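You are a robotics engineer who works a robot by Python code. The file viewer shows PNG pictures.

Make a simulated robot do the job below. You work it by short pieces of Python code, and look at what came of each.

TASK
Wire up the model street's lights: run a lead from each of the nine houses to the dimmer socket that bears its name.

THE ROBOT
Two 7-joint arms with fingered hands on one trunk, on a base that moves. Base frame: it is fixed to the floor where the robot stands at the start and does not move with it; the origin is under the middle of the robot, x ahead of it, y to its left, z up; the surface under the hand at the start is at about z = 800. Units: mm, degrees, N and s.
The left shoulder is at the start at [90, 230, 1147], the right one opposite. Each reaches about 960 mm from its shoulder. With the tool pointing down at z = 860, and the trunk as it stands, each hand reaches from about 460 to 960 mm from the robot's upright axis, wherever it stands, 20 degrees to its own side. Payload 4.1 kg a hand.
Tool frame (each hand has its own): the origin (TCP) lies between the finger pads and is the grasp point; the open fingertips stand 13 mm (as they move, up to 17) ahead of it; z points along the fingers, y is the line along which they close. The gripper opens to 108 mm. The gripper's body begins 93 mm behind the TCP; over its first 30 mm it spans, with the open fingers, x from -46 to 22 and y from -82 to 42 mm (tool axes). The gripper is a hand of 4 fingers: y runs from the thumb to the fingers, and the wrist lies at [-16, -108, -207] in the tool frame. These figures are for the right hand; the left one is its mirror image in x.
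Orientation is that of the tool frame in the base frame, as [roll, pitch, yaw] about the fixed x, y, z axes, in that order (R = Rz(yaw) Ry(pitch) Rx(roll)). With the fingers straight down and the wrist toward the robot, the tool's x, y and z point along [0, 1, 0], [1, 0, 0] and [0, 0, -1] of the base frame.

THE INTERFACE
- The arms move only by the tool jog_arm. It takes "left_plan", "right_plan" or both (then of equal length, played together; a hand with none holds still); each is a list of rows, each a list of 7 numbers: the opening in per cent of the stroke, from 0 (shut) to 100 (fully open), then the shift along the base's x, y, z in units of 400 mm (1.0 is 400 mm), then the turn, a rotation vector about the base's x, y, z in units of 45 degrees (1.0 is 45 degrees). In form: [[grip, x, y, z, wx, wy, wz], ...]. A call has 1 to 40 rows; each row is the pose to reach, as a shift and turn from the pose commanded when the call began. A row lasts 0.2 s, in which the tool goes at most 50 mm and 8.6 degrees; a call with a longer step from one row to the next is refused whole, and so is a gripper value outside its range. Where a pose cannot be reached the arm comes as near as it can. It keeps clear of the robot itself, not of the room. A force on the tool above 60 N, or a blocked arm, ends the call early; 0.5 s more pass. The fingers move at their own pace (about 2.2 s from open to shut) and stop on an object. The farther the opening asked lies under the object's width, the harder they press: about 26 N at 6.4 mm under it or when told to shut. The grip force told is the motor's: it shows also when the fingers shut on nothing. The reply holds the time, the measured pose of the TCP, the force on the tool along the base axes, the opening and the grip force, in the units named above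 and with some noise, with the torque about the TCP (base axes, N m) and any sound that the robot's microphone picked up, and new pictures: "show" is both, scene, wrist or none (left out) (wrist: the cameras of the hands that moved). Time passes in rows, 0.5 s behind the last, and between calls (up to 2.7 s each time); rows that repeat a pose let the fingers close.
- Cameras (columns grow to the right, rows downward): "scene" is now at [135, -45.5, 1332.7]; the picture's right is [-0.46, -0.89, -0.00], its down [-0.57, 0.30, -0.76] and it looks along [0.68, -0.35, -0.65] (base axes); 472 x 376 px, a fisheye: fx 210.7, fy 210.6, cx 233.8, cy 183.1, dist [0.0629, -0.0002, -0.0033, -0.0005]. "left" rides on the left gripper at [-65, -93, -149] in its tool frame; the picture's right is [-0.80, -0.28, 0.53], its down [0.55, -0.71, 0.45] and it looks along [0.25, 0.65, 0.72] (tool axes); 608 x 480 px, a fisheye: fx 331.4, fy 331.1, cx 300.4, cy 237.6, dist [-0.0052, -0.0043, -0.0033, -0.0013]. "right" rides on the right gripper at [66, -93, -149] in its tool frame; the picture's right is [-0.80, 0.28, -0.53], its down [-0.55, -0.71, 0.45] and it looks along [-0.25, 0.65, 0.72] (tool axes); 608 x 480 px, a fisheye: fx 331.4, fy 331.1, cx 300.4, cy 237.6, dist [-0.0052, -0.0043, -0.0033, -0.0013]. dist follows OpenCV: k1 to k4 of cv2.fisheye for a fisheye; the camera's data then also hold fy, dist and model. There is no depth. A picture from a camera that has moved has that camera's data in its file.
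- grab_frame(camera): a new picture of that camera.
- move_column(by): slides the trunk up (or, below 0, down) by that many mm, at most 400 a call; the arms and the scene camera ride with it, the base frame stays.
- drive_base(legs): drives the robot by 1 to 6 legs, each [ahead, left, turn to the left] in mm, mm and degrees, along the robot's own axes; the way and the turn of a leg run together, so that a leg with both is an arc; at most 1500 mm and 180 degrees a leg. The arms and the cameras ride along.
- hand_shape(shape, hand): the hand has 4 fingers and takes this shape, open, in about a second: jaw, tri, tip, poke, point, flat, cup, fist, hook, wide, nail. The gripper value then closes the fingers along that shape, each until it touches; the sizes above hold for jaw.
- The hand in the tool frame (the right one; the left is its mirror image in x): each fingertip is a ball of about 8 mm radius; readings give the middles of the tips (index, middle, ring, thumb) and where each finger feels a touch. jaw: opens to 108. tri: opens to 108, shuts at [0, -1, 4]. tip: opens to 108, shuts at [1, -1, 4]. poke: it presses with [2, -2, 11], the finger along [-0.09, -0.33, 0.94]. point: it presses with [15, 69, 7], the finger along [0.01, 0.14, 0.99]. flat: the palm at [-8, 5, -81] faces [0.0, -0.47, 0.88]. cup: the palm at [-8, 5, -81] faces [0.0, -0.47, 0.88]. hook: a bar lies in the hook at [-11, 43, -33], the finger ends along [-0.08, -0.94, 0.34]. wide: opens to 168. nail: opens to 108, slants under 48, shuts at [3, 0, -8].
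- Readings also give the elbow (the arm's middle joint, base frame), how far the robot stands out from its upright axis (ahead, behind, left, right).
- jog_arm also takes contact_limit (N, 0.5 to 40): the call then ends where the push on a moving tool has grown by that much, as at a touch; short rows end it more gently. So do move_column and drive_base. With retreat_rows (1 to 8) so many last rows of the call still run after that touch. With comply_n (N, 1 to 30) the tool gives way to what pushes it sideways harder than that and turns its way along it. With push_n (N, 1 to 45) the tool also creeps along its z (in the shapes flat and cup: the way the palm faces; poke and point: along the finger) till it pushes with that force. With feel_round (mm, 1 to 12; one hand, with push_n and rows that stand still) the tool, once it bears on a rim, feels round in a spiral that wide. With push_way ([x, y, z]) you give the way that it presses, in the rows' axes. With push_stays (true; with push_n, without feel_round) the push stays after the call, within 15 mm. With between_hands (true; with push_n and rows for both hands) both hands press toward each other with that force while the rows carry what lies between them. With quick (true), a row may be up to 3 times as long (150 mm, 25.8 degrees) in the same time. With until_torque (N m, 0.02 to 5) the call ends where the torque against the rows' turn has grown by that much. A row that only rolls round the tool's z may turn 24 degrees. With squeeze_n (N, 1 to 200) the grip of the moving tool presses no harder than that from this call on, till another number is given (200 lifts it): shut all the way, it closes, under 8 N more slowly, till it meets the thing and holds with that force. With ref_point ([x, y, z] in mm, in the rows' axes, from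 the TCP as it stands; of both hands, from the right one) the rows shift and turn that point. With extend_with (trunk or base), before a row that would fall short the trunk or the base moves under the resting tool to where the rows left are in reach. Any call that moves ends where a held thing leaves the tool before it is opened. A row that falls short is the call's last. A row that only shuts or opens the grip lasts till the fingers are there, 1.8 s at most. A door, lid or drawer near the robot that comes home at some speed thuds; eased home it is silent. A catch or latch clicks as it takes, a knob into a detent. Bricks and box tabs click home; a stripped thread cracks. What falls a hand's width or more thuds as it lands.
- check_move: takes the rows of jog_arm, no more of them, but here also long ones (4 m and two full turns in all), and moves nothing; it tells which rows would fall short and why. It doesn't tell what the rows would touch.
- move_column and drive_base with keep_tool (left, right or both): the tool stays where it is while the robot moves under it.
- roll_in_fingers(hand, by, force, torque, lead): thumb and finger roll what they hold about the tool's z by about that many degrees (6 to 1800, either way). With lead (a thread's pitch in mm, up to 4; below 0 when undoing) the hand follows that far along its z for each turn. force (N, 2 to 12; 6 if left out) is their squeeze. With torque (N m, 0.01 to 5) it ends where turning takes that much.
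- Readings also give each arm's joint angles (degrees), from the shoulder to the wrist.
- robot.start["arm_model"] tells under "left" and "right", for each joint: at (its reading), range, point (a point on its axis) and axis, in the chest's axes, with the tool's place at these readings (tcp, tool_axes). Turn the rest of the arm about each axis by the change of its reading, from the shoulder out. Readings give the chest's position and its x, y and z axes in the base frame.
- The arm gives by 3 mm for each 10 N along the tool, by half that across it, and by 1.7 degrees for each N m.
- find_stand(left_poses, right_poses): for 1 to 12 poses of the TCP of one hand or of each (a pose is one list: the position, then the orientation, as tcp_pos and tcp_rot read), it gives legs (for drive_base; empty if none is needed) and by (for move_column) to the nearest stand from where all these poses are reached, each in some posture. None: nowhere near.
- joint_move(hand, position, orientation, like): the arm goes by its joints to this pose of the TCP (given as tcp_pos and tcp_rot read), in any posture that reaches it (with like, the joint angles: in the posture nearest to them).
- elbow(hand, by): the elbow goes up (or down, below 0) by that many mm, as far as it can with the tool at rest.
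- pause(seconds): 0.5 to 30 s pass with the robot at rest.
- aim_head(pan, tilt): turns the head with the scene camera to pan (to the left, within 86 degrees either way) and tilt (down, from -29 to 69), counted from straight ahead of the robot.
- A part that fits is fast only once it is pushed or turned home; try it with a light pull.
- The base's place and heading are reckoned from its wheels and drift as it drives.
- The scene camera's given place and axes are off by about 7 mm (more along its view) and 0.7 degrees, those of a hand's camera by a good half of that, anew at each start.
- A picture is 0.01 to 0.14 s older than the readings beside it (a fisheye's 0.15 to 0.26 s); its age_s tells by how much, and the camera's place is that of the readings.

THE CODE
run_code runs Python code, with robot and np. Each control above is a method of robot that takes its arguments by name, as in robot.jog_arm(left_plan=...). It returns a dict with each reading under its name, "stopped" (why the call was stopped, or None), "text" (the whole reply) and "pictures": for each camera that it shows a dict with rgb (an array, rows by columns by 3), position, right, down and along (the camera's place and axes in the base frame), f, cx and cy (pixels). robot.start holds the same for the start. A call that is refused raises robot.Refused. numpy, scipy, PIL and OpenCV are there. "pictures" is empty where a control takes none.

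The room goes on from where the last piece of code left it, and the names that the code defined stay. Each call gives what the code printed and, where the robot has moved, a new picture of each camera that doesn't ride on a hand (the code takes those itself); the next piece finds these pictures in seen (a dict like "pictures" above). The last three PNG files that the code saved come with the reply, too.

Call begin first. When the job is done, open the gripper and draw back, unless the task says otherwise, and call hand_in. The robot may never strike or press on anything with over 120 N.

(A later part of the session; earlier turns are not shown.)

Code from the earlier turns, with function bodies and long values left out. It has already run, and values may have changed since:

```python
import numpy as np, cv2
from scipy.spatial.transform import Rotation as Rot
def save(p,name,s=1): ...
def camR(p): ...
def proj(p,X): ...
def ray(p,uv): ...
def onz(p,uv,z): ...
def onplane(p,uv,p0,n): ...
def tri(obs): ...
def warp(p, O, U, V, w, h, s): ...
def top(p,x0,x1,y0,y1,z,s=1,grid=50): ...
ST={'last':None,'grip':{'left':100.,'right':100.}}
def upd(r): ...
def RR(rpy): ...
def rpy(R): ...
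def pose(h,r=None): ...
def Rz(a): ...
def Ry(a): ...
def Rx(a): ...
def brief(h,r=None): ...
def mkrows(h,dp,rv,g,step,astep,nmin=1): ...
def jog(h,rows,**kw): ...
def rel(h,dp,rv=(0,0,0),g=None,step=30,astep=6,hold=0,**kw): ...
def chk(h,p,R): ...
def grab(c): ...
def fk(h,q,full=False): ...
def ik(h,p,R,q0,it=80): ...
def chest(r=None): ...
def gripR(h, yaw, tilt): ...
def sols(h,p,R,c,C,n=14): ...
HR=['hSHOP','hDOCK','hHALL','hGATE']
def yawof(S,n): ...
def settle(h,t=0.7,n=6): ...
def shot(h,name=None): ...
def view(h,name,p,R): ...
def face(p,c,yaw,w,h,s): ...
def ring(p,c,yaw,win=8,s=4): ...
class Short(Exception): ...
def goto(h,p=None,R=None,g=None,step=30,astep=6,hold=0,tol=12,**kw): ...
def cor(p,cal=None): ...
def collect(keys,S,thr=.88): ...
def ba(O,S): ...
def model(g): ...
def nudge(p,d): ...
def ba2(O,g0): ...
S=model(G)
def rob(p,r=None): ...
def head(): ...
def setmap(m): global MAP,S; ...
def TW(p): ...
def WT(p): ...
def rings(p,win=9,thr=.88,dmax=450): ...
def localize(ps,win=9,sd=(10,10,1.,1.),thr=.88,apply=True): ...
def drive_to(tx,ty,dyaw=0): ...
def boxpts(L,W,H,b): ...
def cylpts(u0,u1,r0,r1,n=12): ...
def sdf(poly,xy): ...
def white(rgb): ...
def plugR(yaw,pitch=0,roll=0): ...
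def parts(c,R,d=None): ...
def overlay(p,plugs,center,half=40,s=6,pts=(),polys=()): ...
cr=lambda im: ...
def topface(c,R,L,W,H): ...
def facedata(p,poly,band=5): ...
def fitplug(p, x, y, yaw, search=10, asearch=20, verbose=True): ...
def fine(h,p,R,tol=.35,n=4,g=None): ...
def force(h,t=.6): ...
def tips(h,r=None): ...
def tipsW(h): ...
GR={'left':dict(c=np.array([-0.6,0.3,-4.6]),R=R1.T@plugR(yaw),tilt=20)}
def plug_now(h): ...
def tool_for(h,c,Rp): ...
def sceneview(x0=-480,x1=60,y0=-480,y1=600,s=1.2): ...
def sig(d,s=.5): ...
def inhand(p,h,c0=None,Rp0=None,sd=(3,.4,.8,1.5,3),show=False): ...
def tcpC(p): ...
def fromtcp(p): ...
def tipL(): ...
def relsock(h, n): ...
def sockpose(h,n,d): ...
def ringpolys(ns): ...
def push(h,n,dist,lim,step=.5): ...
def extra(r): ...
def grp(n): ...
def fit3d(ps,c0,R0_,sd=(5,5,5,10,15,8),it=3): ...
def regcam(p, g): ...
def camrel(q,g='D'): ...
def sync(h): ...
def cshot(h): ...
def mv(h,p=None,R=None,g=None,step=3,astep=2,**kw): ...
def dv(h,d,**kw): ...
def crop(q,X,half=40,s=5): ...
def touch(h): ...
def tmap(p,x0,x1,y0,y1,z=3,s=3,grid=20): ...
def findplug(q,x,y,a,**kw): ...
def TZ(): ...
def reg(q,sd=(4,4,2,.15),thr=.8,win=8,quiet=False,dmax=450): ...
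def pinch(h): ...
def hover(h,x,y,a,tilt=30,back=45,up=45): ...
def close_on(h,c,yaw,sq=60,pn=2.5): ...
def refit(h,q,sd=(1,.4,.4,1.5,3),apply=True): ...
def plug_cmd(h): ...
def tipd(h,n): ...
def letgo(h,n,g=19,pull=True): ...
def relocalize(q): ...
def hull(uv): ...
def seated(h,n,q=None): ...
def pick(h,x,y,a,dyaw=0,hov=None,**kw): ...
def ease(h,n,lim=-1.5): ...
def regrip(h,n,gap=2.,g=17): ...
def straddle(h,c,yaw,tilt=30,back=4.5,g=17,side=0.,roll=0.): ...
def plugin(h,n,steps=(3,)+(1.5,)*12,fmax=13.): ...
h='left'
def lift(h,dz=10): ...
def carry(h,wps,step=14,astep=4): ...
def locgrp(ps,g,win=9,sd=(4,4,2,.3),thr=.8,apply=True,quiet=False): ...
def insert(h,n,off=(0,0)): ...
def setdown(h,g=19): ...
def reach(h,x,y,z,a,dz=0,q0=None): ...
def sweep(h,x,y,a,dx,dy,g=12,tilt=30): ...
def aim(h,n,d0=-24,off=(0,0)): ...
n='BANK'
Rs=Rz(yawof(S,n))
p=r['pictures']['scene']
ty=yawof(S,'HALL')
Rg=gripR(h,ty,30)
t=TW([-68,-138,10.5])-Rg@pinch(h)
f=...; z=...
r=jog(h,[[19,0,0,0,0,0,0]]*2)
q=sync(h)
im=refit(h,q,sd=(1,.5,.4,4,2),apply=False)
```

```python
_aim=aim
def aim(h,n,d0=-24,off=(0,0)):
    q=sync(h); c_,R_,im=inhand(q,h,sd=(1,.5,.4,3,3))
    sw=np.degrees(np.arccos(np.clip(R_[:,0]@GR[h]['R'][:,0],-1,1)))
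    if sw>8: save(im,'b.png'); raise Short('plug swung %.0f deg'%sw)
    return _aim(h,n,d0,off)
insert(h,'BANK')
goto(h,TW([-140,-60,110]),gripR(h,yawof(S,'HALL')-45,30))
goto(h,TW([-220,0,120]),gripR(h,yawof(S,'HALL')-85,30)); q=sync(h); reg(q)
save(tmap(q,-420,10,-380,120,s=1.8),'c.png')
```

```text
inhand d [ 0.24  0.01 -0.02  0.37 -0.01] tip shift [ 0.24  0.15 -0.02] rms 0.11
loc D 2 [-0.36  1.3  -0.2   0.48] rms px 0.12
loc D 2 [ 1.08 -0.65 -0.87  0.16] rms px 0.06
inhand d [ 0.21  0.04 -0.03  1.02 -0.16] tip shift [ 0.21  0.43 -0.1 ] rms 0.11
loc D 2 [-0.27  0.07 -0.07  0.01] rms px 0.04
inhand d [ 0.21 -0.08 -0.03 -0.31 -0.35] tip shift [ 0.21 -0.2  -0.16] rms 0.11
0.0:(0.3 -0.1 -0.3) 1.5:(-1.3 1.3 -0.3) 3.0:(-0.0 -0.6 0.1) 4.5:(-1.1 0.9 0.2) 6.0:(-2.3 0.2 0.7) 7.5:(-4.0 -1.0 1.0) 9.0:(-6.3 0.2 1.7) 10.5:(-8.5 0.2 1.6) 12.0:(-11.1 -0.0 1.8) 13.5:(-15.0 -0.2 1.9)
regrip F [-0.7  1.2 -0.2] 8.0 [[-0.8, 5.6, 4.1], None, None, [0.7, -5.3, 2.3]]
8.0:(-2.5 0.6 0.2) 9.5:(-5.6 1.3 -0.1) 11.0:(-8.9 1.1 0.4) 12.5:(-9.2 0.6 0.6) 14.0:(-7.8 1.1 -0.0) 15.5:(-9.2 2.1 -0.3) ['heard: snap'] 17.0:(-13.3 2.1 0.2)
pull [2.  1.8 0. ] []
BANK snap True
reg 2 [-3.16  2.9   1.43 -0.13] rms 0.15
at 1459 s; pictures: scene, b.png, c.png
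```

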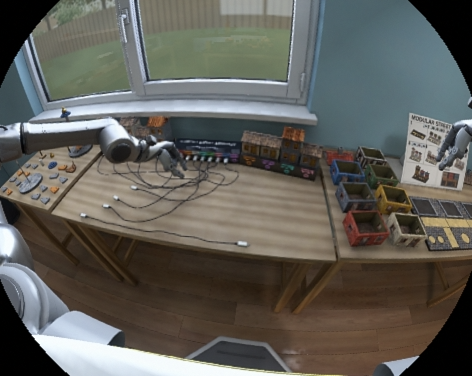

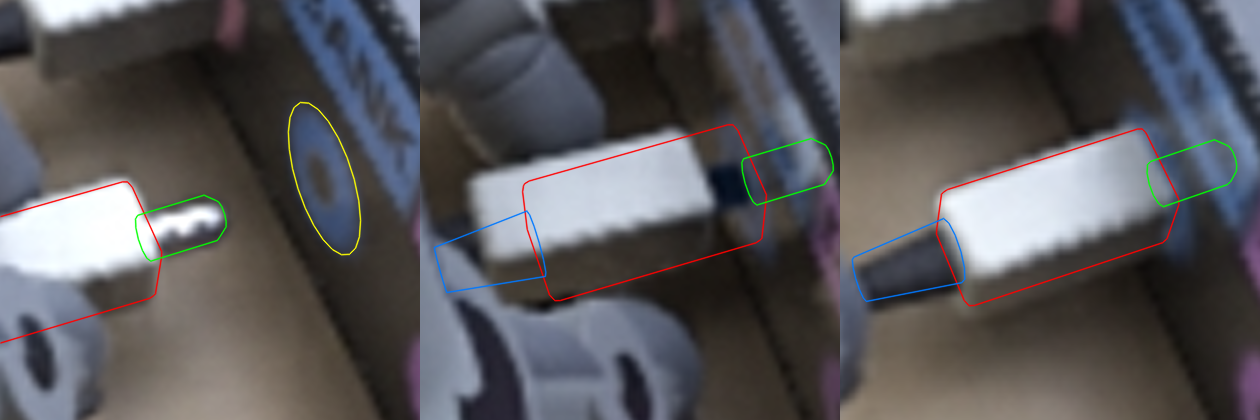

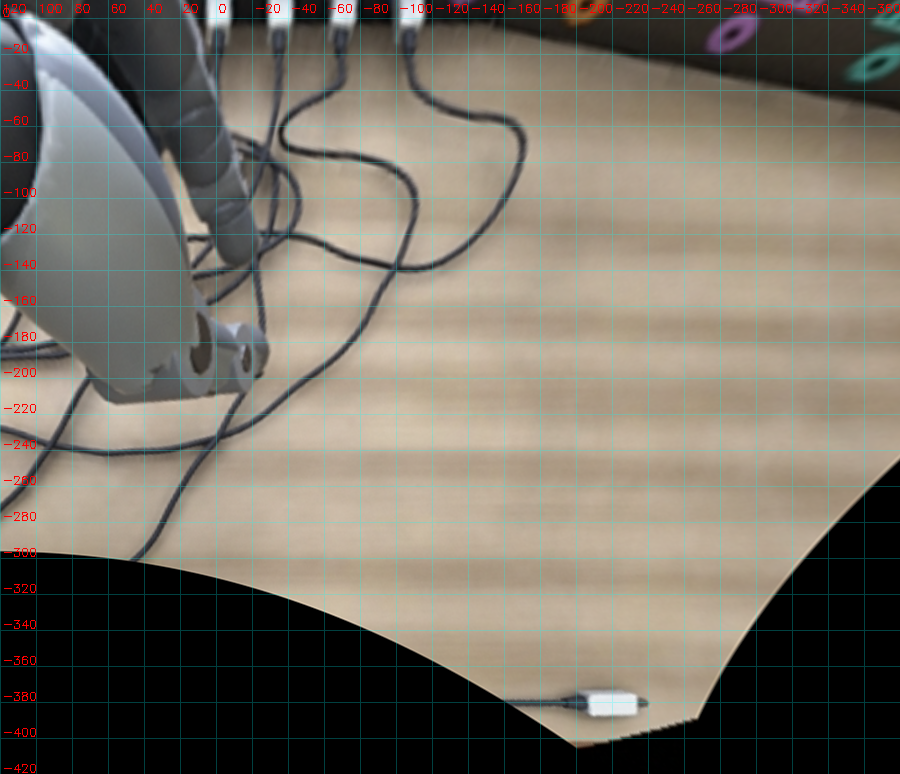

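```python
goto(h,TW([-330,-110,110]),gripR(h,yawof(S,'HALL')-88,30)); brief(h)
pick(h,-378,-212,-90); brief(h)
carry(h,[(-372,-214,40,-85),(-300,-190,55,-50),(-190,-145,55,-15),(-68,-132,40,0)],step=10)
insert(h,'DOCK')
goto(h,TW([-150,-60,130]),gripR(h,yawof(S,'HALL')-45,25))
goto(h,rob([500,450,1180]),gripR(h,head()-65,10)); brief(h)
save(sceneview(s=1.2),'c.png')
```

```text
left pos [541.3, -472.6, 911.1] rot [179.7, 29.9, 88.1] F [-0.4, 0.1, 0.3] open 21.7 gf 0.1 J [82, 80, -86, 133, -131, 42, -75] stop None
no rings
plug at [-380.1 -215.7] yaw -89.7 ncc 0.90
down: pinch height 9.5 F [-0.1  1.   4.5] [None, None, None, [7.9, -18.5, 11.8]]
no rings
closed: open 9.0 gf 11.7 [[-2.2, 5.0, 3.7], None, None, [-0.3, -8.3, 3.8]] m [0. 0. 0. 0.] tcp h 12.7
inhand d [ 0.22 -1.39 -0.04 -6.63 -0.12] tip shift [ 0.07 -3.93 -0.08] rms 0.10
GR [-1.36 -1.35  9.5 ]
lifted: open 9.0 gf 12.1  
along 4.2 below -4.2
inhand d [-0.06  0.01 -0.11 -1.48 -1.65] tip shift [-0.08 -0.56 -0.75] rms 0.13
left pos [484.6, -567.6, 821.7] rot [-179.9, 29.9, 86.4] F [-0.2, 0.1, 0.0] open 9.0 gf 12.1 J [70, 58, -83, 138, -152, 63, -58] stop None
carried; J [85, 30, -85, 69, -129, 97, -20] open 10.3
inhand d [ 0.67 -0.2  -0.12  1.43 -0.15] tip shift [ 0.66  0.35 -0.17] rms 0.14
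loc D 1 [ 2.37 -2.2   0.05  0.  ] rms px 0.00
loc D 1 [-0.97 -0.38 -0.28  0.  ] rms px 0.00
inhand d [ 0.62 -0.23 -0.18  1.7   1.26] tip shift [0.6  0.43 0.3 ] rms 0.13
loc D 1 [-0.11  0.74  0.22  0.  ] rms px 0.00
inhand d [ 0.02 -0.03 -0.03  0.27  0.35] tip shift [0.02 0.08 0.11] rms 0.15
0.0:(-0.3 0.1 0.2) 1.5:(-0.8 0.4 -0.1) 3.0:(-1.5 1.1 -0.1) 4.5:(-2.6 0.4 -0.2) 6.0:(-4.5 1.3 0.7) 7.5:(-6.0 0.5 -0.1) 9.0:(-8.8 1.0 0.8) 10.5:(-9.6 0.4 1.6) 12.0:(-13.6 2.0 1.9)
regrip F [ 0.1  0.6 -0. ] 9.8 [[-1.8, 6.8, 4.3], None, None, [-1.5, -5.7, 2.0]]
8.0:(-5.3 0.7 0.8) 9.5:(-6.4 0.7 0.1) 11.0:(-7.7 0.4 -0.1) 12.5:(-8.9 0.0 0.4) ['heard: snap'] 14.0:(-9.8 -0.3 0.1) 15.5:(-12.4 0.2 0.3)
pull [2.1 1.2 0. ] []
no rings D
DOCK snap True
left pos [557.3, -172.6, 1177.5] rot [-179.7, 10.2, 110.8] F [0.3, -0.8, 0.4] open 19.8 gf 0.0 J [102, 111, -75, 106, -85, 78, -132] stop None
at 1544 s; pictures: scene, a.png, b.png, c.png
```

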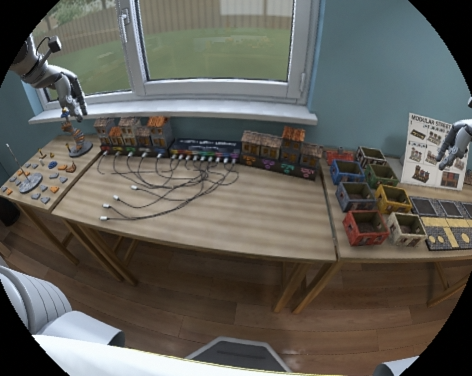

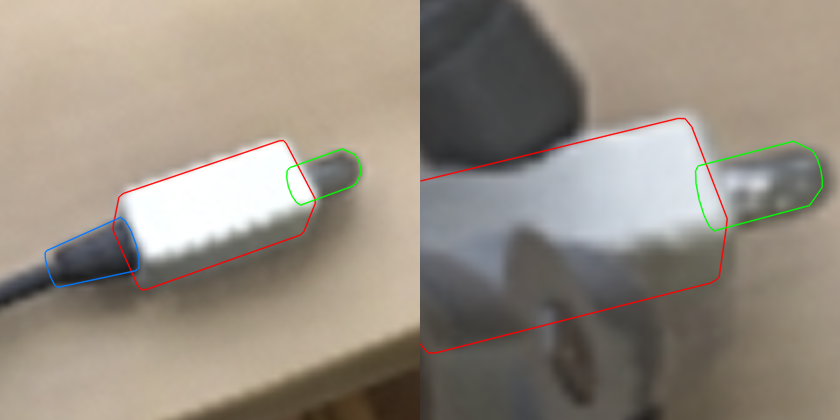

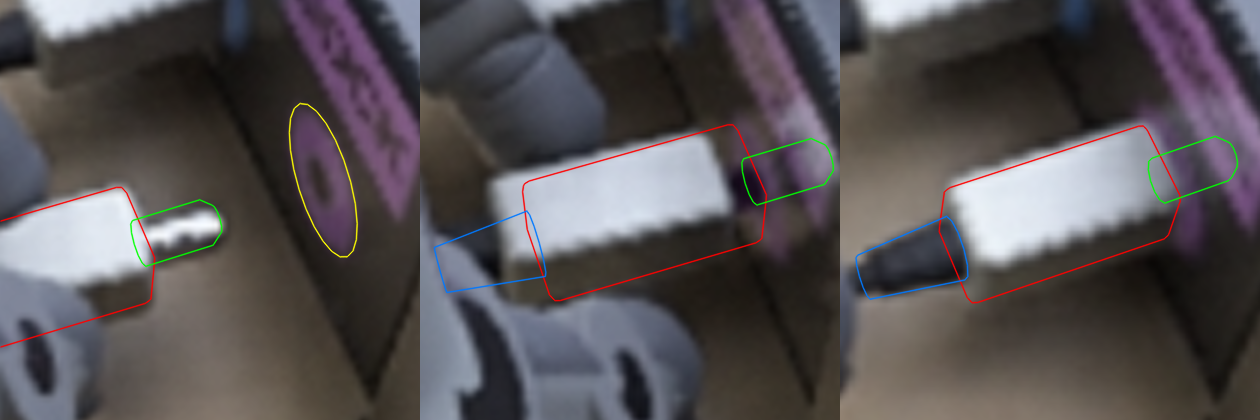

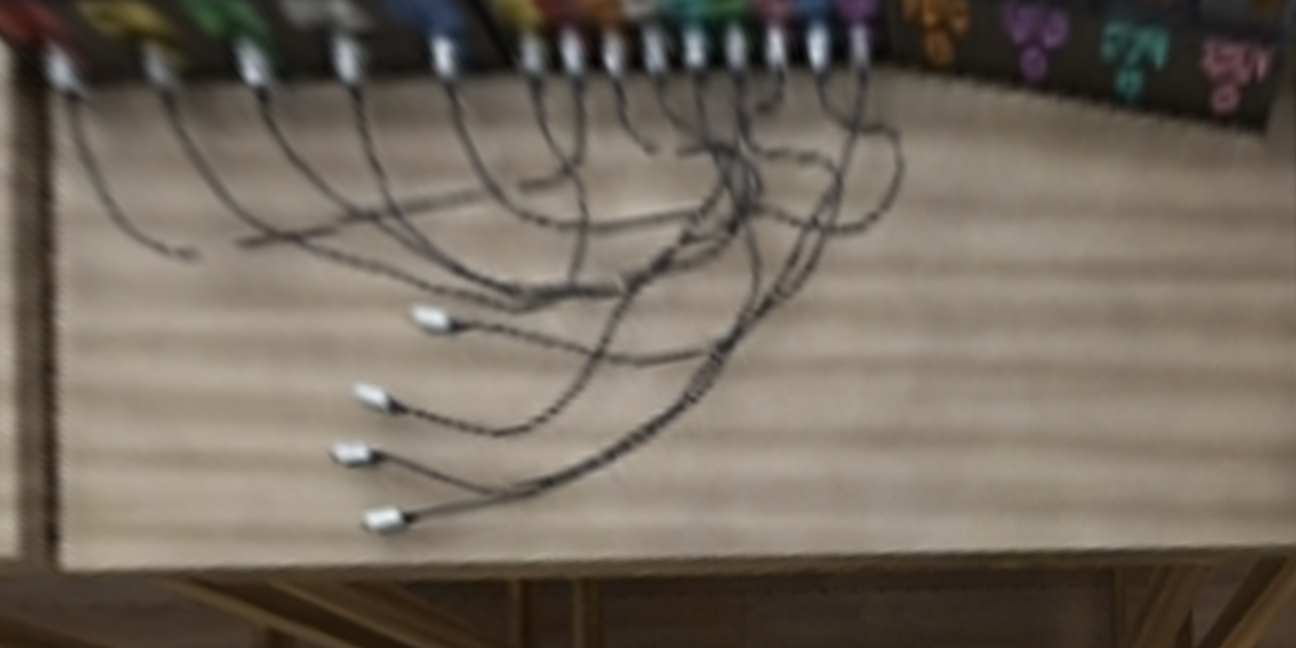

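```python
print([WT(S[k]).round() for k in HR],yawof(S,'hSHOP')-yawof(S,'HALL'))
def reach2(h,bx,by,ba,x,y,z,a,q0):
    Rb=Rz(ba); p=Rb.T@(np.array([x,y,z+800.])-[bx+3,by,1122]); q,e,m,pts=ik(h,p,Rb.T@gripR(h,a,30),q0,it=60)
    return '%s e%.0f m%.0f z%.0f'%(q.round().astype(int).tolist(),e,m,pts[3][2]+1122)
for bx,by,ba in [(-820,100,0),(-820,160,0),(-800,100,-12)]:
    print(bx,by,ba)
    for x,y,a in [(-210,240,80),(-275,290,70),(-320,305,90),(-375,280,95)]: print('  pick',x,y,reach2('right',bx,by,ba,x,y,13,a,[70,30,-80,110,35,-70,120]))
    for k in HR:
        w=WT(S[k]); print('  ins',k,reach2('right',bx,by,ba,w[0]-65,w[1]+13,35,-12,[50,40,-55,90,20,-110,150]),reach2('right',bx,by,ba,w[0]-15,w[1]+3,25,-12,[50,40,-55,90,20,-110,150]))
```

```text
[array([  -9., -194.,   18.]), array([ -25., -270.,   18.]), array([ -41., -346.,   18.]), array([ -57., -423.,   18.])] -11.865846488711036
-820 100 0
  pick -210 240 [48, 15, -63, 104, 11, -80, 104] e0 m35 z887
  pick -275 290 [43, 1, -65, 103, -3, -95, 110] e0 m20 z846
  pick -320 305 [47, 9, -71, 112, 8, -85, 105] e0 m30 z870
  pick -375 280 [43, 12, -73, 122, 6, -87, 102] e0 m22 z850
  ins hSHOP [44, -8, 9, 71, -53, -96, 108] e0 m15 z866 [50, -2, 4, 57, -44, -94, 116] e0 m21 z896
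  ins hDOCK [41, -3, 12, 77, -49, -94, 101] e0 m20 z851 [46, 4, 6, 64, -40, -92, 110] e0 m23 z878
  ins hHALL [37, 6, 10, 82, -40, -95, 99] e0 m20 z839 [42, 13, 3, 69, -31, -93, 108] e0 m22 z869
  ins hGATE [32, 21, 2, 85, -23, -98, 104] e0 m17 z843 [38, 24, -2, 71, -18, -92, 110] e0 m23 z875
-820 160 0
  pick -210 240 [45, 23, -61, 111, 13, -79, 102] e0 m33 z886
  pick -275 290 [38, 7, -62, 112, -3, -96, 106] e0 m19 z828
  pick -320 305 [43, 17, -69, 120, 9, -85, 102] e0 m24 z861
  pick -375 280 [39, 20, -71, 129, 7, -86, 99] e0 m15 z846
  ins hSHOP [43, -3, 11, 73, -49, -94, 104] e0 m20 z860 [48, 4, 4, 60, -39, -92, 114] e0 m23 z891
  ins hDOCK [39, 5, 10, 78, -41, -95, 101] e0 m20 z848 [44, 12, 2, 65, -32, -92, 110] e0 m23 z880
  ins hHALL [35, 18, 3, 81, -26, -97, 104] e0 m18 z848 [41, 22, -3, 68, -20, -91, 111] e0 m24 z882
  ins hGATE [31, 33, -5, 82, -9, -96, 111] e0 m19 z871 [38, 33, -8, 68, -8, -88, 113] e0 m27 z899
-800 100 -12
  pick -210 240 [55, 5, -71, 98, 14, -75, 105] e0 m28 z909
  pick -275 290 [51, -5, -75, 98, 4, -91, 116] e0 m18 z881
  pick -320 305 [54, 1, -79, 106, 12, -80, 107] e0 m24 z894
  pick -375 280 [49, 4, -81, 117, 10, -83, 103] e0 m27 z871
  ins hSHOP [48, -11, -9, 64, -42, -99, 117] e0 m12 z884 [56, -5, -16, 48, -29, -95, 126] e0 m18 z927
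  ins hDOCK [45, -6, -4, 70, -42, -97, 109] e0 m17 z867 [52, 0, -11, 56, -31, -93, 118] e0 m22 z904
  ins hHALL [42, 1, -3, 75, -36, -95, 104] e0 m20 z857 [49, 6, -10, 61, -27, -91, 114] e0 m24 z893
  ins hGATE [40, 12, -6, 78, -25, -95, 105] e0 m20 z857 [46, 15, -12, 64, -18, -89, 112] e0 m26 z894
at 1544 s; pictures: none, as the robot has not moved
```

```python
drive_to(-825,130)
r=upd(robot.aim_head(pan=-12,tilt=42))
h='right'; ty=yawof(S,'HALL')
goto(h,TW([-200,-200,200]),gripR(h,ty+60,25)); brief(h); print(WT(ST['last']['right_elbow']).round())
r=upd(robot.elbow(hand='right',by=80)); brief(h); print(WT(ST['last']['right_elbow']).round())
goto(h,TW([-150,-330,80]),gripR(h,ty+70,30)); q=sync(h); brief(h); print(WT(ST['last']['right_elbow']).round())
localize([q],win=16,sd=(30,30,1,1.5),thr=.88); localize([q],sd=(30,30,1,1.5)); ty=yawof(S,'HALL')
goto(h,TW([-250,-90,150]),gripR(h,ty+80,30)); q=sync(h); brief(h); print(WT(ST['last']['right_elbow']).round())
save(tmap(q,-420,10,-160,400,s=2.3,grid=50),'a.png')
```

```text
drive [[10.6, 385.0, 0.0]] [70.2, -199.5, -3.6] None
right pos [666.4, -573.0, 996.4] rot [-180.0, -25.2, 56.3] F [-0.1, 0.0, -0.8] open 22.4 gf 0.1 J [37, 77, -28, 130, 52, -77, 96] stop None
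[-592. -455.  278.]
right pos [666.4, -573.3, 996.6] rot [-179.9, -24.8, 56.2] F [1.7, -0.2, -1.2] open 22.4 gf 0.0 J [52, 88, -50, 130, 53, -64, 105] stop None
[-603. -463.  357.]
right pos [711.3, -706.1, 884.2] rot [179.9, -30.4, 66.1] F [0.3, -0.9, 0.6] open 22.4 gf 0.1 J [40, 87, -55, 104, 66, -30, 72] stop None
[-622. -471.  327.]
loc ['hSHOP', 'hDOCK', 'hHALL'] [17.37 28.97  1.04  2.64] rms px 0.02
loc ['hSHOP', 'hDOCK', 'hHALL'] [17.28 28.96  1.12  2.64] rms px 0.01
right pos [624.7, -450.5, 947.2] rot [179.9, -30.0, 76.7] F [1.0, 0.5, 0.1] open 22.4 gf 0.2 J [44, 80, -50, 138, 44, -56, 100] stop None
[-584. -460.  303.]
at 1558 s; pictures: scene, a.png
```

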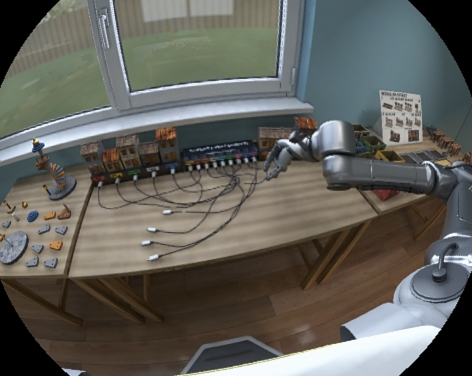

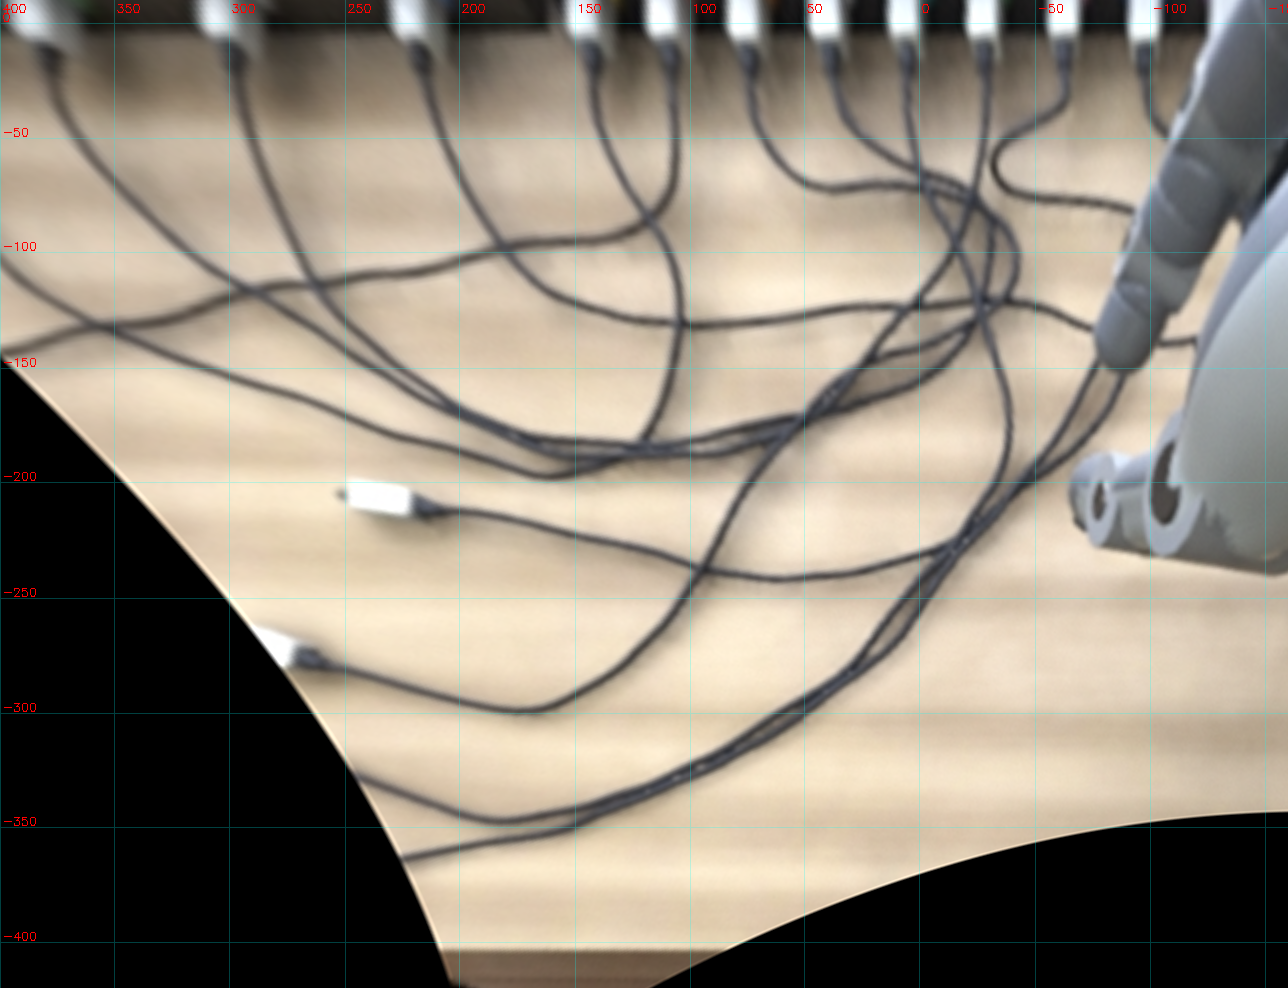

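```python
def carry(h,wps,step=14,astep=4):
    ty=yawof(S,'HALL')
    for x,y,z,a in wps:
        t,R=tool_for(h,TW([x,y,z]),plugR(ty+a)); goto(h,t,R,step=step,astep=astep); r=ST['last']; f=force(h,.5)
        print((int(x),int(y),z,a),'F',(Rz(-ty)@f).round(1),'open',r[h+'_opening'],'elbow',WT(r[h+'_elbow']).round().astype(int).tolist(),'J',np.round(r[h+'_joint angles']).astype(int).tolist())
        if touch(h)[0] is None and touch(h)[3] is None: raise Short('lost')
        if np.linalg.norm(f)>2.5: raise Short('tension')
def front(n,d,z,dy=0):
    w=WT(S[n]+Rz(yawof(S,n))@[-d,dy,0]); return (w[0],w[1],z,round(yawof(S,n)-yawof(S,'HALL')))
goto(h,TW([-320,150,110]),gripR(h,ty+90,30)); brief(h); print(WT(ST['last']['right_elbow']).round())
q=sync(h); save(tmap(q,-420,-160,120,380,s=2.3),'c.png')
pick(h,-370,282,97); brief(h); print(WT(ST['last']['right_elbow']).round())
```

```text
right pos [569.7, -207.4, 914.1] rot [-179.8, -30.0, 86.6] F [-0.4, 0.3, 0.5] open 22.4 gf 0.0 J [57, 43, -67, 141, 27, -83, 113] stop None
[-428. -297.  194.]
no rings
plug at [-371.6  272.9] yaw 101.9 ncc 0.79
down: pinch height 9.5 F [-0.2 -0.6  3.8] [None, None, None, [-7.3, -19.1, 12.7]]
no rings
closed: open 7.2 gf 12.2 [[1.6, 6.3, 4.6], None, None, [0.1, -7.2, 4.1]] m [0. 0. 0. 0.] tcp h 12.3
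inhand d [-1.16  0.53 -0.03  4.6  -0.08] tip shift [-1.23  2.29 -0.06] rms 0.09
GR [ 2.34 -0.54  9.65]
lifted: open 7.2 gf 11.8  
along 5.0 below -3.9
inhand d [-0.33 -0.12 -0.04  1.03 -1.58] tip shift [-0.34  0.28 -0.65] rms 0.09
right pos [525.1, -88.3, 823.1] rot [-179.9, -30.0, 98.3] F [0.5, -0.7, -1.2] open 7.2 gf 11.8 J [53, 26, -80, 128, 14, -77, 109] stop None
[-426. -203.  124.]
at 1576 s; pictures: scene, c.png, a.png
```

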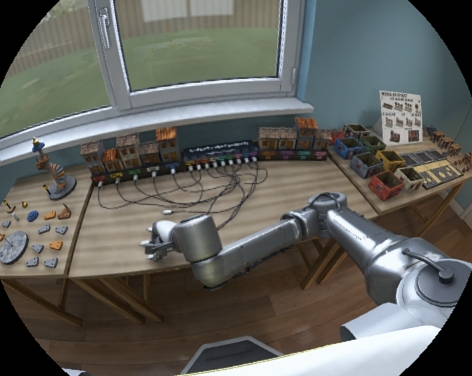

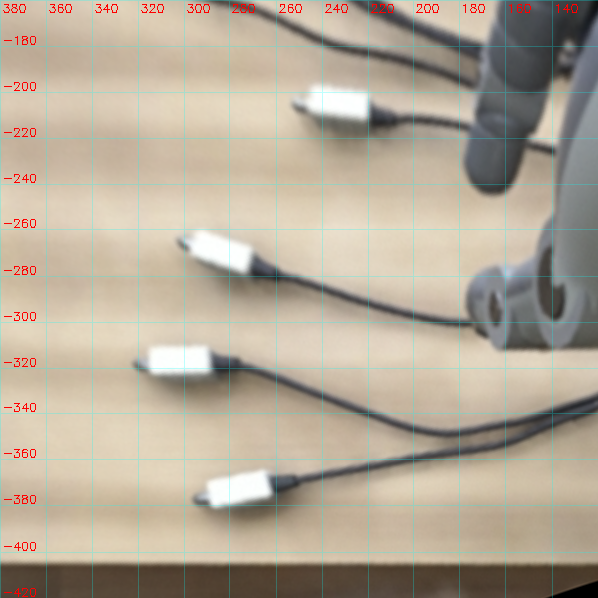

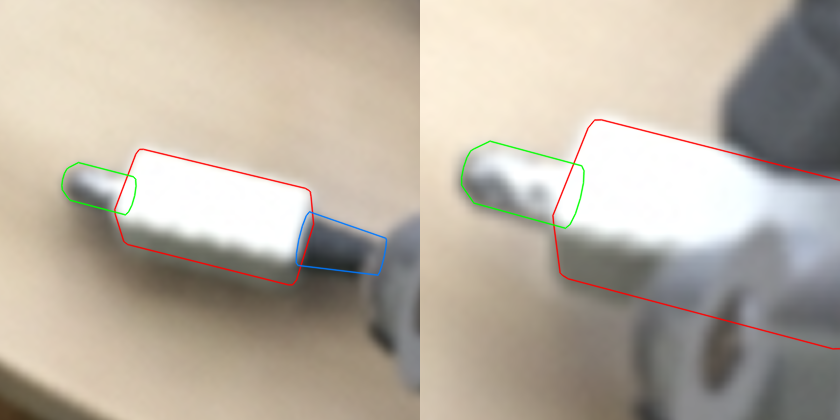

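```python
dv(h,[0,0,30],step=5); r=upd(robot.elbow(hand='right',by=110)); print(WT(r['right_elbow']).round()); brief(h)
carry(h,[(-320,190,60,90),(-260,20,70,75),(-230,-150,70,50),(-190,-235,60,20),front('hDOCK',110,50),front('hDOCK',68,35)],step=11)
insert(h,'hDOCK')
goto(h,TW([-160,-230,130]),gripR(h,yawof(S,'HALL')+45,30))
save(sceneview(s=1.1),'c.png')
```

```text
[-372. -201.  242.]
right pos [525.6, -89.1, 852.4] rot [-179.9, -29.9, 98.8] F [0.7, -0.2, 0.1] open 6.8 gf 12.0 J [72, 31, -93, 132, 18, -70, 127] stop None
(-320, 190, 60, 90) F [ 0.2 -0.1 -0.2] open 6.7 elbow [-398, -275, 252] J [69, 43, -90, 136, 17, -73, 132]
(-260, 20, 70, 75) F [ 0.1  0.2 -0.2] open 7.2 elbow [-489, -399, 303] J [65, 66, -87, 138, 17, -64, 134]
(-230, -150, 70, 50) F [-0.1 -0.1 -0. ] open 7.3 elbow [-574, -456, 340] J [58, 82, -85, 136, 18, -65, 144]
(-190, -235, 60, 20) F [-0.1 -0.  -0.4] open 7.3 elbow [-544, -441, 319] J [58, 77, -81, 129, 27, -85, 160]
(-133, -247, 50, -12) F [ 0.2  0.2 -0.2] open 8.1 elbow [-465, -370, 253] J [59, 58, -70, 109, 39, -111, 173]
(-91, -256, 35, -12) F [ 0.2  0.1 -0.3] open 7.6 elbow [-449, -349, 246] J [60, 54, -72, 98, 37, -105, 168]
inhand d [ 0.62  0.82 -0.15  0.12 -0.91] tip shift [ 0.61  0.86 -0.5 ] rms 0.10
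loc R 4 [-0.08  1.67 -0.59 -0.06] rms px 0.07
loc R 3 [-0.27 -0.33 -0.67  0.15] rms px 0.04
inhand d [ 0.53  0.46 -0.21  0.22 -2.68] tip shift [ 0.5   0.55 -1.24] rms 0.12
loc R 4 [ 0.95 -0.92  1.37 -0.02] rms px 0.07
inhand d [ 0.06  0.06 -0.04 -0.05 -0.21] tip shift [ 0.06  0.04 -0.12] rms 0.13
0.0:(0.4 0.1 0.1) 1.5:(-1.8 -0.1 -1.2) 3.0:(-1.9 -0.5 -0.7) 4.5:(-1.1 -0.4 -0.1) 6.0:(-4.4 0.1 0.5) 7.5:(-5.6 -0.5 0.9) 9.0:(-8.1 -0.5 0.8) 10.5:(-9.8 -0.5 1.3) 12.0:(-10.6 -0.3 1.6) 13.5:(-7.7 -0.1 1.3) ['heard: snap']
14.7:(-8.3 -0.3 0.7) 15.9:(-10.2 0.1 0.8) 17.1:(-9.2 0.3 -0.5)
pull [ 2.3  0.4 -0.4] []
hDOCK snap True
at 1637 s; pictures: scene, b.png, c.png
```

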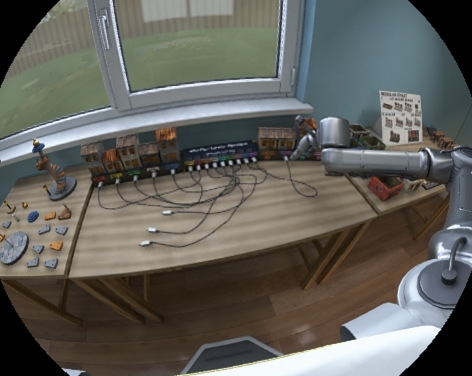

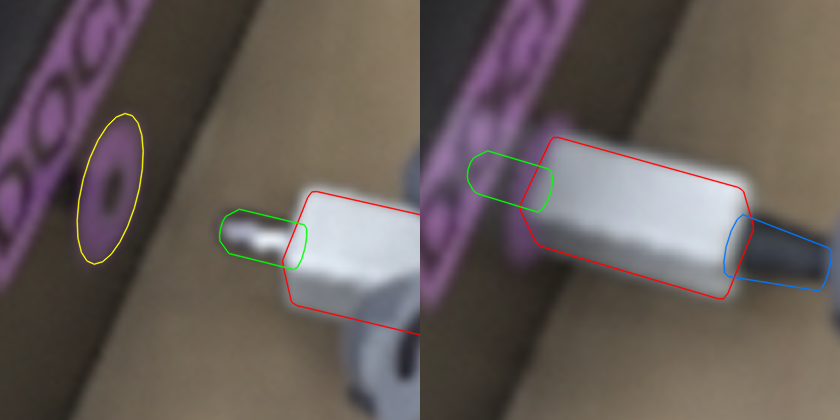

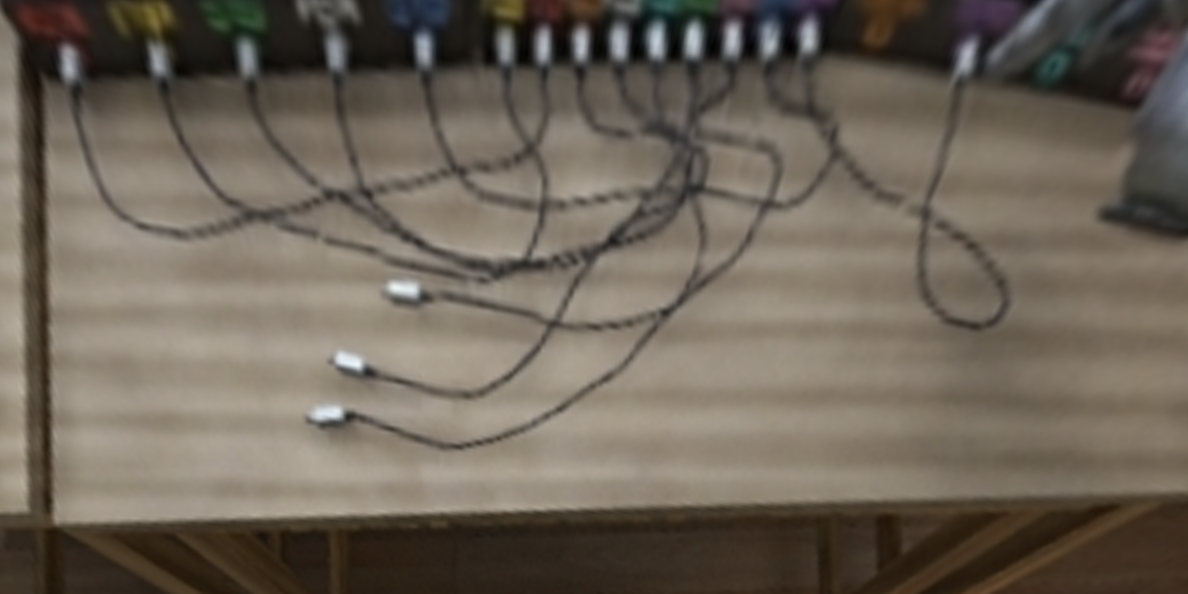

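```python
goto(h,TW([-260,60,110]),gripR(h,yawof(S,'HALL')+80,30)); print(WT(ST['last']['right_elbow']).round())
pick(h,-319,297,91); print(WT(ST['last']['right_elbow']).round())
carry(h,[(-315,290,45,90),(-290,180,65,85),(-250,20,75,75),(-220,-150,70,50),(-190,-290,60,20),front('hHALL',110,50)[:3]+(0,),front('hHALL',68,35)],step=11)
insert(h,'hHALL')
goto(h,TW([-170,-280,130]),gripR(h,yawof(S,'HALL')+45,30))
save(sceneview(s=1.1),'c.png')
```

```text
[-458. -373.  279.]
no rings
plug at [-323.7  296.7] yaw 95.3 ncc 0.75
down: pinch height 10.5 F [-0.4 -0.1  5. ] [None, None, None, [-7.8, -19.3, 12.6]]
no rings
closed: open 3.9 gf 25.7 [[1.3, 6.9, 4.3], None, None, [0.0, -7.0, 3.2]] m [0. 0. 0. 0.] tcp h 13.5
inhand d [-0.87 -0.96 -0.03  0.92 -0.16] tip shift [-0.87 -0.6  -0.09] rms 0.12
GR [ 1.61  0.94 10.63]
lifted: open 5.4 gf 12.1  
along 4.8 below -5.1
inhand d [-0.27 -0.56 -0.01 -1.15 -1.79] tip shift [-0.29 -1.   -0.7 ] rms 0.10
[-384. -177.  191.]
(-315, 290, 45, 90) F [ 0.1  0.1 -0. ] open 5.2 elbow [-381, -181, 195] J [67, 26, -84, 122, 19, -77, 126]
(-290, 180, 65, 85) F [0.1 0.4 0.1] open 5.7 elbow [-410, -284, 219] J [63, 41, -80, 132, 20, -75, 125]
(-250, 20, 75, 75) F [ 0.2  0.5 -0. ] open 6.1 elbow [-493, -403, 267] J [57, 64, -76, 136, 22, -66, 124]
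(-220, -150, 70, 50) F [-0.2 -0.1  0.2] open 5.7 elbow [-576, -464, 300] J [48, 80, -71, 135, 20, -66, 137]
(-190, -290, 60, 20) F [0.1 0.1 0. ] open 5.8 elbow [-591, -469, 305] J [46, 81, -67, 126, 25, -78, 150]
(-149, -323, 50, 0) F [-0.2 -0.1  0.1] open 5.4 elbow [-541, -441, 274] J [51, 72, -68, 115, 32, -93, 159]
(-107, -332, 35, -12) F [ 0.  -0.  -0.2] open 5.4 elbow [-490, -399, 250] J [55, 62, -68, 100, 35, -99, 163]
inhand d [ 0.6   0.41 -0.12 -0.61 -1.93] tip shift [ 0.58  0.18 -0.87] rms 0.13
loc R 2 [ 1.23 -0.52 -0.17  0.04] rms px 0.01
loc R 2 [ 0.3   0.53  1.42 -0.12] rms px 0.02
inhand d [ 0.38  0.17 -0.14 -0.55 -2.86] tip shift [ 0.35 -0.04 -1.23] rms 0.12
loc R 2 [ 1.44  0.07 -0.02  0.01] rms px 0.03
inhand d [ 0.11  0.02 -0.02 -0.22  0.08] tip shift [ 0.11 -0.06  0.01] rms 0.11
0.0:(-0.2 0.4 -0.3) 1.5:(-0.5 -0.8 -0.1) 3.0:(-3.2 -0.9 -0.6) 4.5:(-4.6 -0.8 -0.2) 6.0:(-6.0 -1.1 0.4) 7.5:(-7.5 -0.6 0.4) 9.0:(-8.8 -1.8 0.7) 10.5:(-8.0 -1.1 0.5) 12.0:(-8.3 -0.5 0.5) ['heard: snap'] 13.5:(-8.9 -0.6 0.8)
14.7:(-10.8 -0.8 1.7)
pull [ 2.7 -1.2  0.4] []
hHALL snap True
at 1716 s; pictures: scene, a.png, b.png, c.png
```

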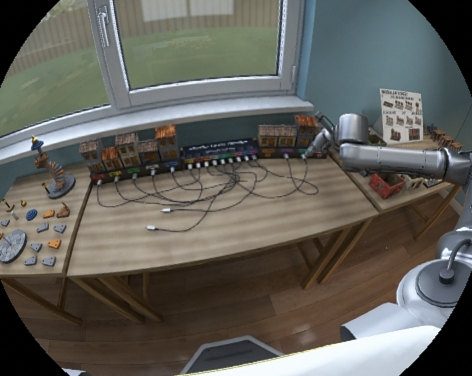

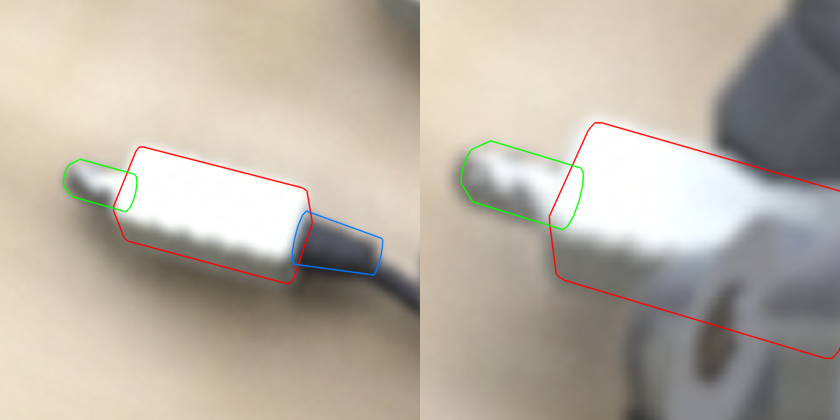

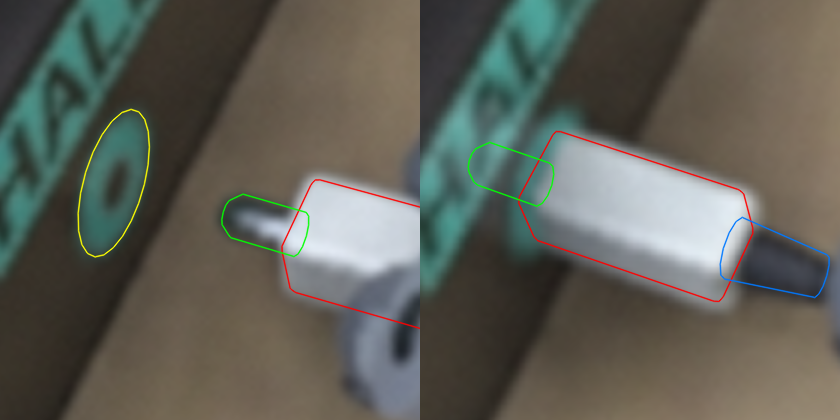

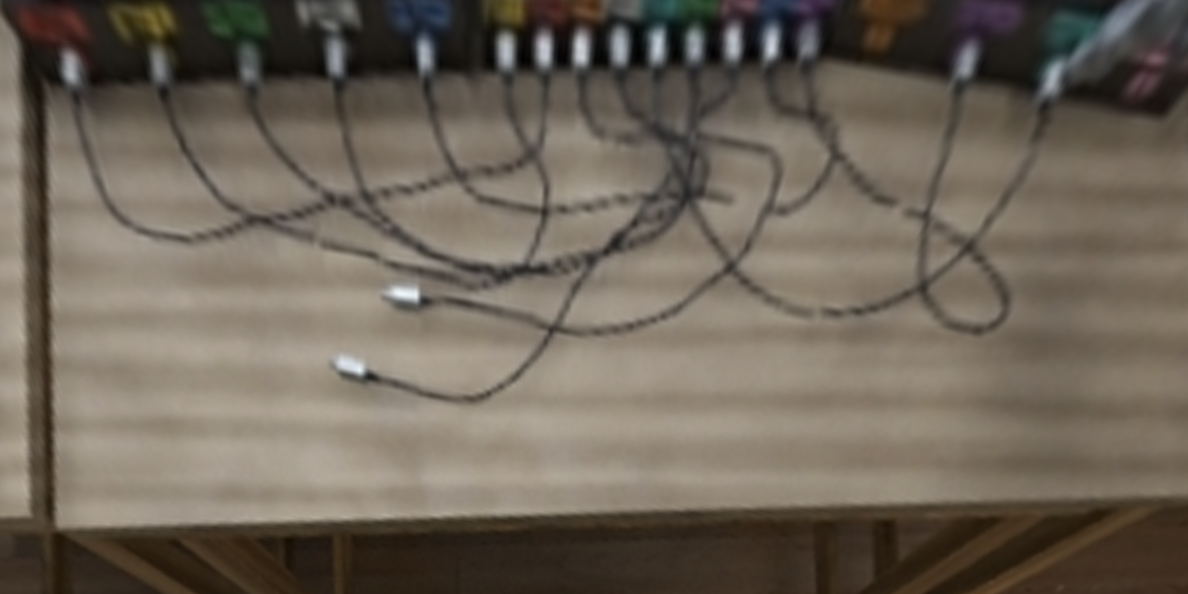

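```python
drive_to(-822,185)
goto(h,TW([-130,-300,90]),gripR(h,yawof(S,'HALL')+50,30)); q=sync(h); reg(q,sd=(8,8,2,.7),win=12)
goto(h,TW([-230,60,110]),gripR(h,yawof(S,'HALL')+75,30)); print(WT(ST['last']['right_elbow']).round())
pick(h,-272,283,70); print(WT(ST['last']['right_elbow']).round())
carry(h,[(-270,275,45,72),(-270,170,65,70),(-250,40,75,60),(-210,-70,70,40),(-160,-140,60,15),front('hSHOP',105,50)[:3]+(0,),front('hSHOP',68,35)],step=10)
insert(h,'hSHOP')
goto(h,TW([-170,-200,130]),gripR(h,yawof(S,'HALL')+45,30))
save(sceneview(s=1.1),'c.png')
```

```text
drive [[4.6, 65.9, 0.0]] [75.5, -132.3, -3.6] None
reg 1 [-0.5   0.04 -0.03  0.  ] rms 0.00
[-490. -342.  285.]
no rings
plug at [-281.2  275.9] yaw 71.8 ncc 0.73
Traceback (most recent call last):
  File "code82", line 5, in <module>
    pick(h,-272,283,70); print(WT(ST['last']['right_elbow']).round())
    ~~~~^^^^^^^^^^^^^^^
  File "code54", line 18, in pick
    ims.append(crop(cshot(h),c,70,3)); save(np.hstack(ims),'a.png'); raise Short('pick')
                                                                     ^^^^^^^^^^^^^^^^^^^
Short: pick
at 1727 s; pictures: scene, a.png
```

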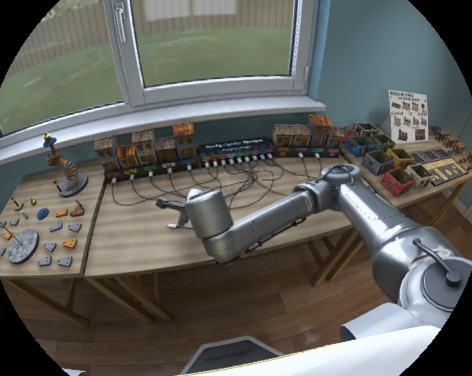

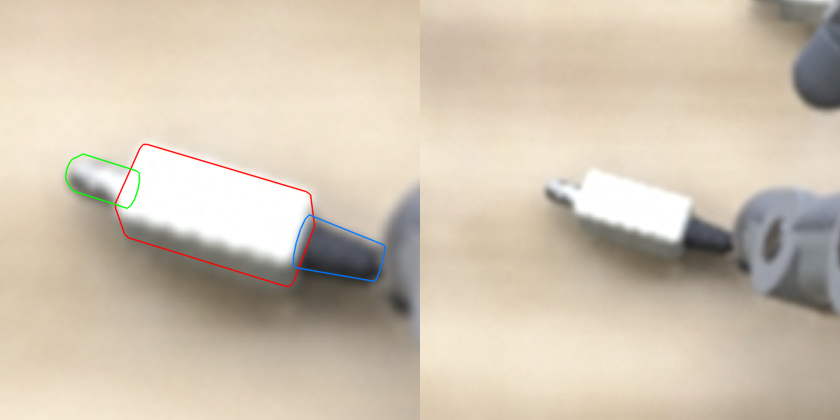

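```python
def pick(h,x,y,a,dyaw=0,hov=None,**kw):
    q=hover(h,x,y,a+dyaw,**(hov or {})); c,yaw,sc=findplug(q,x,y,a)
    ims=[overlay(q,[(c,Rz(yaw))],c,42,5)]
    if sc<.66 or not straddle(h,c,yaw+dyaw,**kw):
        ims.append(crop(cshot(h),c,70,3)); save(np.hstack(ims),'a.png'); raise Short('pick')
    close_on(h,c,yaw+dyaw/2); ims.append(lift(h)); save(np.hstack(ims),'a.png')
    if ST['last'][h+'_opening']<3.5: raise Short('weak')
    return ims
pick(h,-281,276,72); print(WT(ST['last']['right_elbow']).round())
carry(h,[(-278,270,45,72),(-270,170,65,70),(-250,40,75,60),(-210,-70,70,40),(-160,-140,60,15),front('hSHOP',105,50)[:3]+(0,),front('hSHOP',68,35)],step=10)
insert(h,'hSHOP')
goto(h,TW([-170,-200,130]),gripR(h,yawof(S,'HALL')+45,30))
save(sceneview(s=1.1),'c.png')
```

```text
no rings
plug at [-282.1  276.2] yaw 71.7 ncc 0.69
down: pinch height 7.5 F [-1.  -0.1  4.9] [None, None, None, [-6.8, -19.6, 13.7]]
no rings
closed: open 3.7 gf 23.3 [[0.5, 5.6, 4.2], None, None, [-0.2, -6.8, 3.8]] m [0. 0. 0. 0.] tcp h 12.6
inhand d [-0.01  0.91 -0.04  1.   -0.16] tip shift [-0.02  1.29 -0.1 ] rms 0.12
GR [ 0.34 -0.9   8.91]
lifted: open 4.4 gf 11.6  
along 2.9 below -4.2
inhand d [ 0.84  0.38 -0.13  2.89 -2.46] tip shift [ 0.79  1.49 -1.07] rms 0.13
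[-398. -146.  163.]
(-278, 270, 45, 72) F [-0.1 -0.1 -0.2] open 4.4 elbow [-397, -154, 177] J [62, 30, -80, 127, 16, -93, 138]
(-270, 170, 65, 70) F [ 0.2  0.1 -0.1] open 4.4 elbow [-427, -249, 202] J [59, 46, -77, 137, 18, -89, 135]
(-250, 40, 75, 60) F [-0.   0.2 -0.5] open 4.8 elbow [-504, -341, 235] J [52, 63, -71, 140, 18, -83, 137]
(-210, -70, 70, 40) F [ 0.2  0.3 -0.1] open 4.5 elbow [-537, -367, 253] J [49, 70, -67, 135, 21, -87, 145]
(-160, -140, 60, 15) F [-0.5 -0.2 -0.1] open 4.6 elbow [-507, -347, 238] J [51, 64, -65, 123, 27, -100, 157]
(-112, -172, 50, 0) F [-0.1 -0.4 -0.1] open 4.6 elbow [-475, -312, 225] J [54, 57, -65, 108, 30, -105, 162]
(-75, -179, 35, -12) F [0.1 0.3 0. ] open 4.6 elbow [-437, -263, 211] J [58, 48, -64, 93, 32, -110, 165]
inhand d [ 0.18  0.69 -0.16  0.5  -0.5 ] tip shift [ 0.18  0.88 -0.35] rms 0.09
loc R 1 [-0.36  0.44 -0.06  0.  ] rms px 0.00
loc R 1 [-0.01  0.09 -0.03  0.  ] rms px 0.00
inhand d [ 0.27  0.53 -0.22  0.27 -1.43] tip shift [ 0.26  0.64 -0.77] rms 0.12
loc R 1 [-0.27 -0.55  0.23  0.  ] rms px 0.01
inhand d [-0.26  0.03 -0.04  0.02 -0.54] tip shift [-0.27  0.03 -0.25] rms 0.11
0.0:(0.1 -0.4 0.4) 1.5:(-2.1 -0.2 -0.4) 3.0:(-1.9 0.7 -0.5) 4.5:(-2.9 1.3 0.1) 6.0:(-4.1 0.7 -0.3) 7.5:(-6.4 0.1 0.4) 9.0:(-8.5 -0.0 0.8) 10.5:(-9.3 1.4 1.2) 12.0:(-7.7 0.9 0.9) ['heard: snap'] 13.5:(-8.1 1.3 0.7)
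14.7:(-11.2 1.3 0.8)
pull [ 1.8 -0.  -0. ] []
no rings R
hSHOP snap True
at 1803 s; pictures: scene, a.png, b.png, c.png
```

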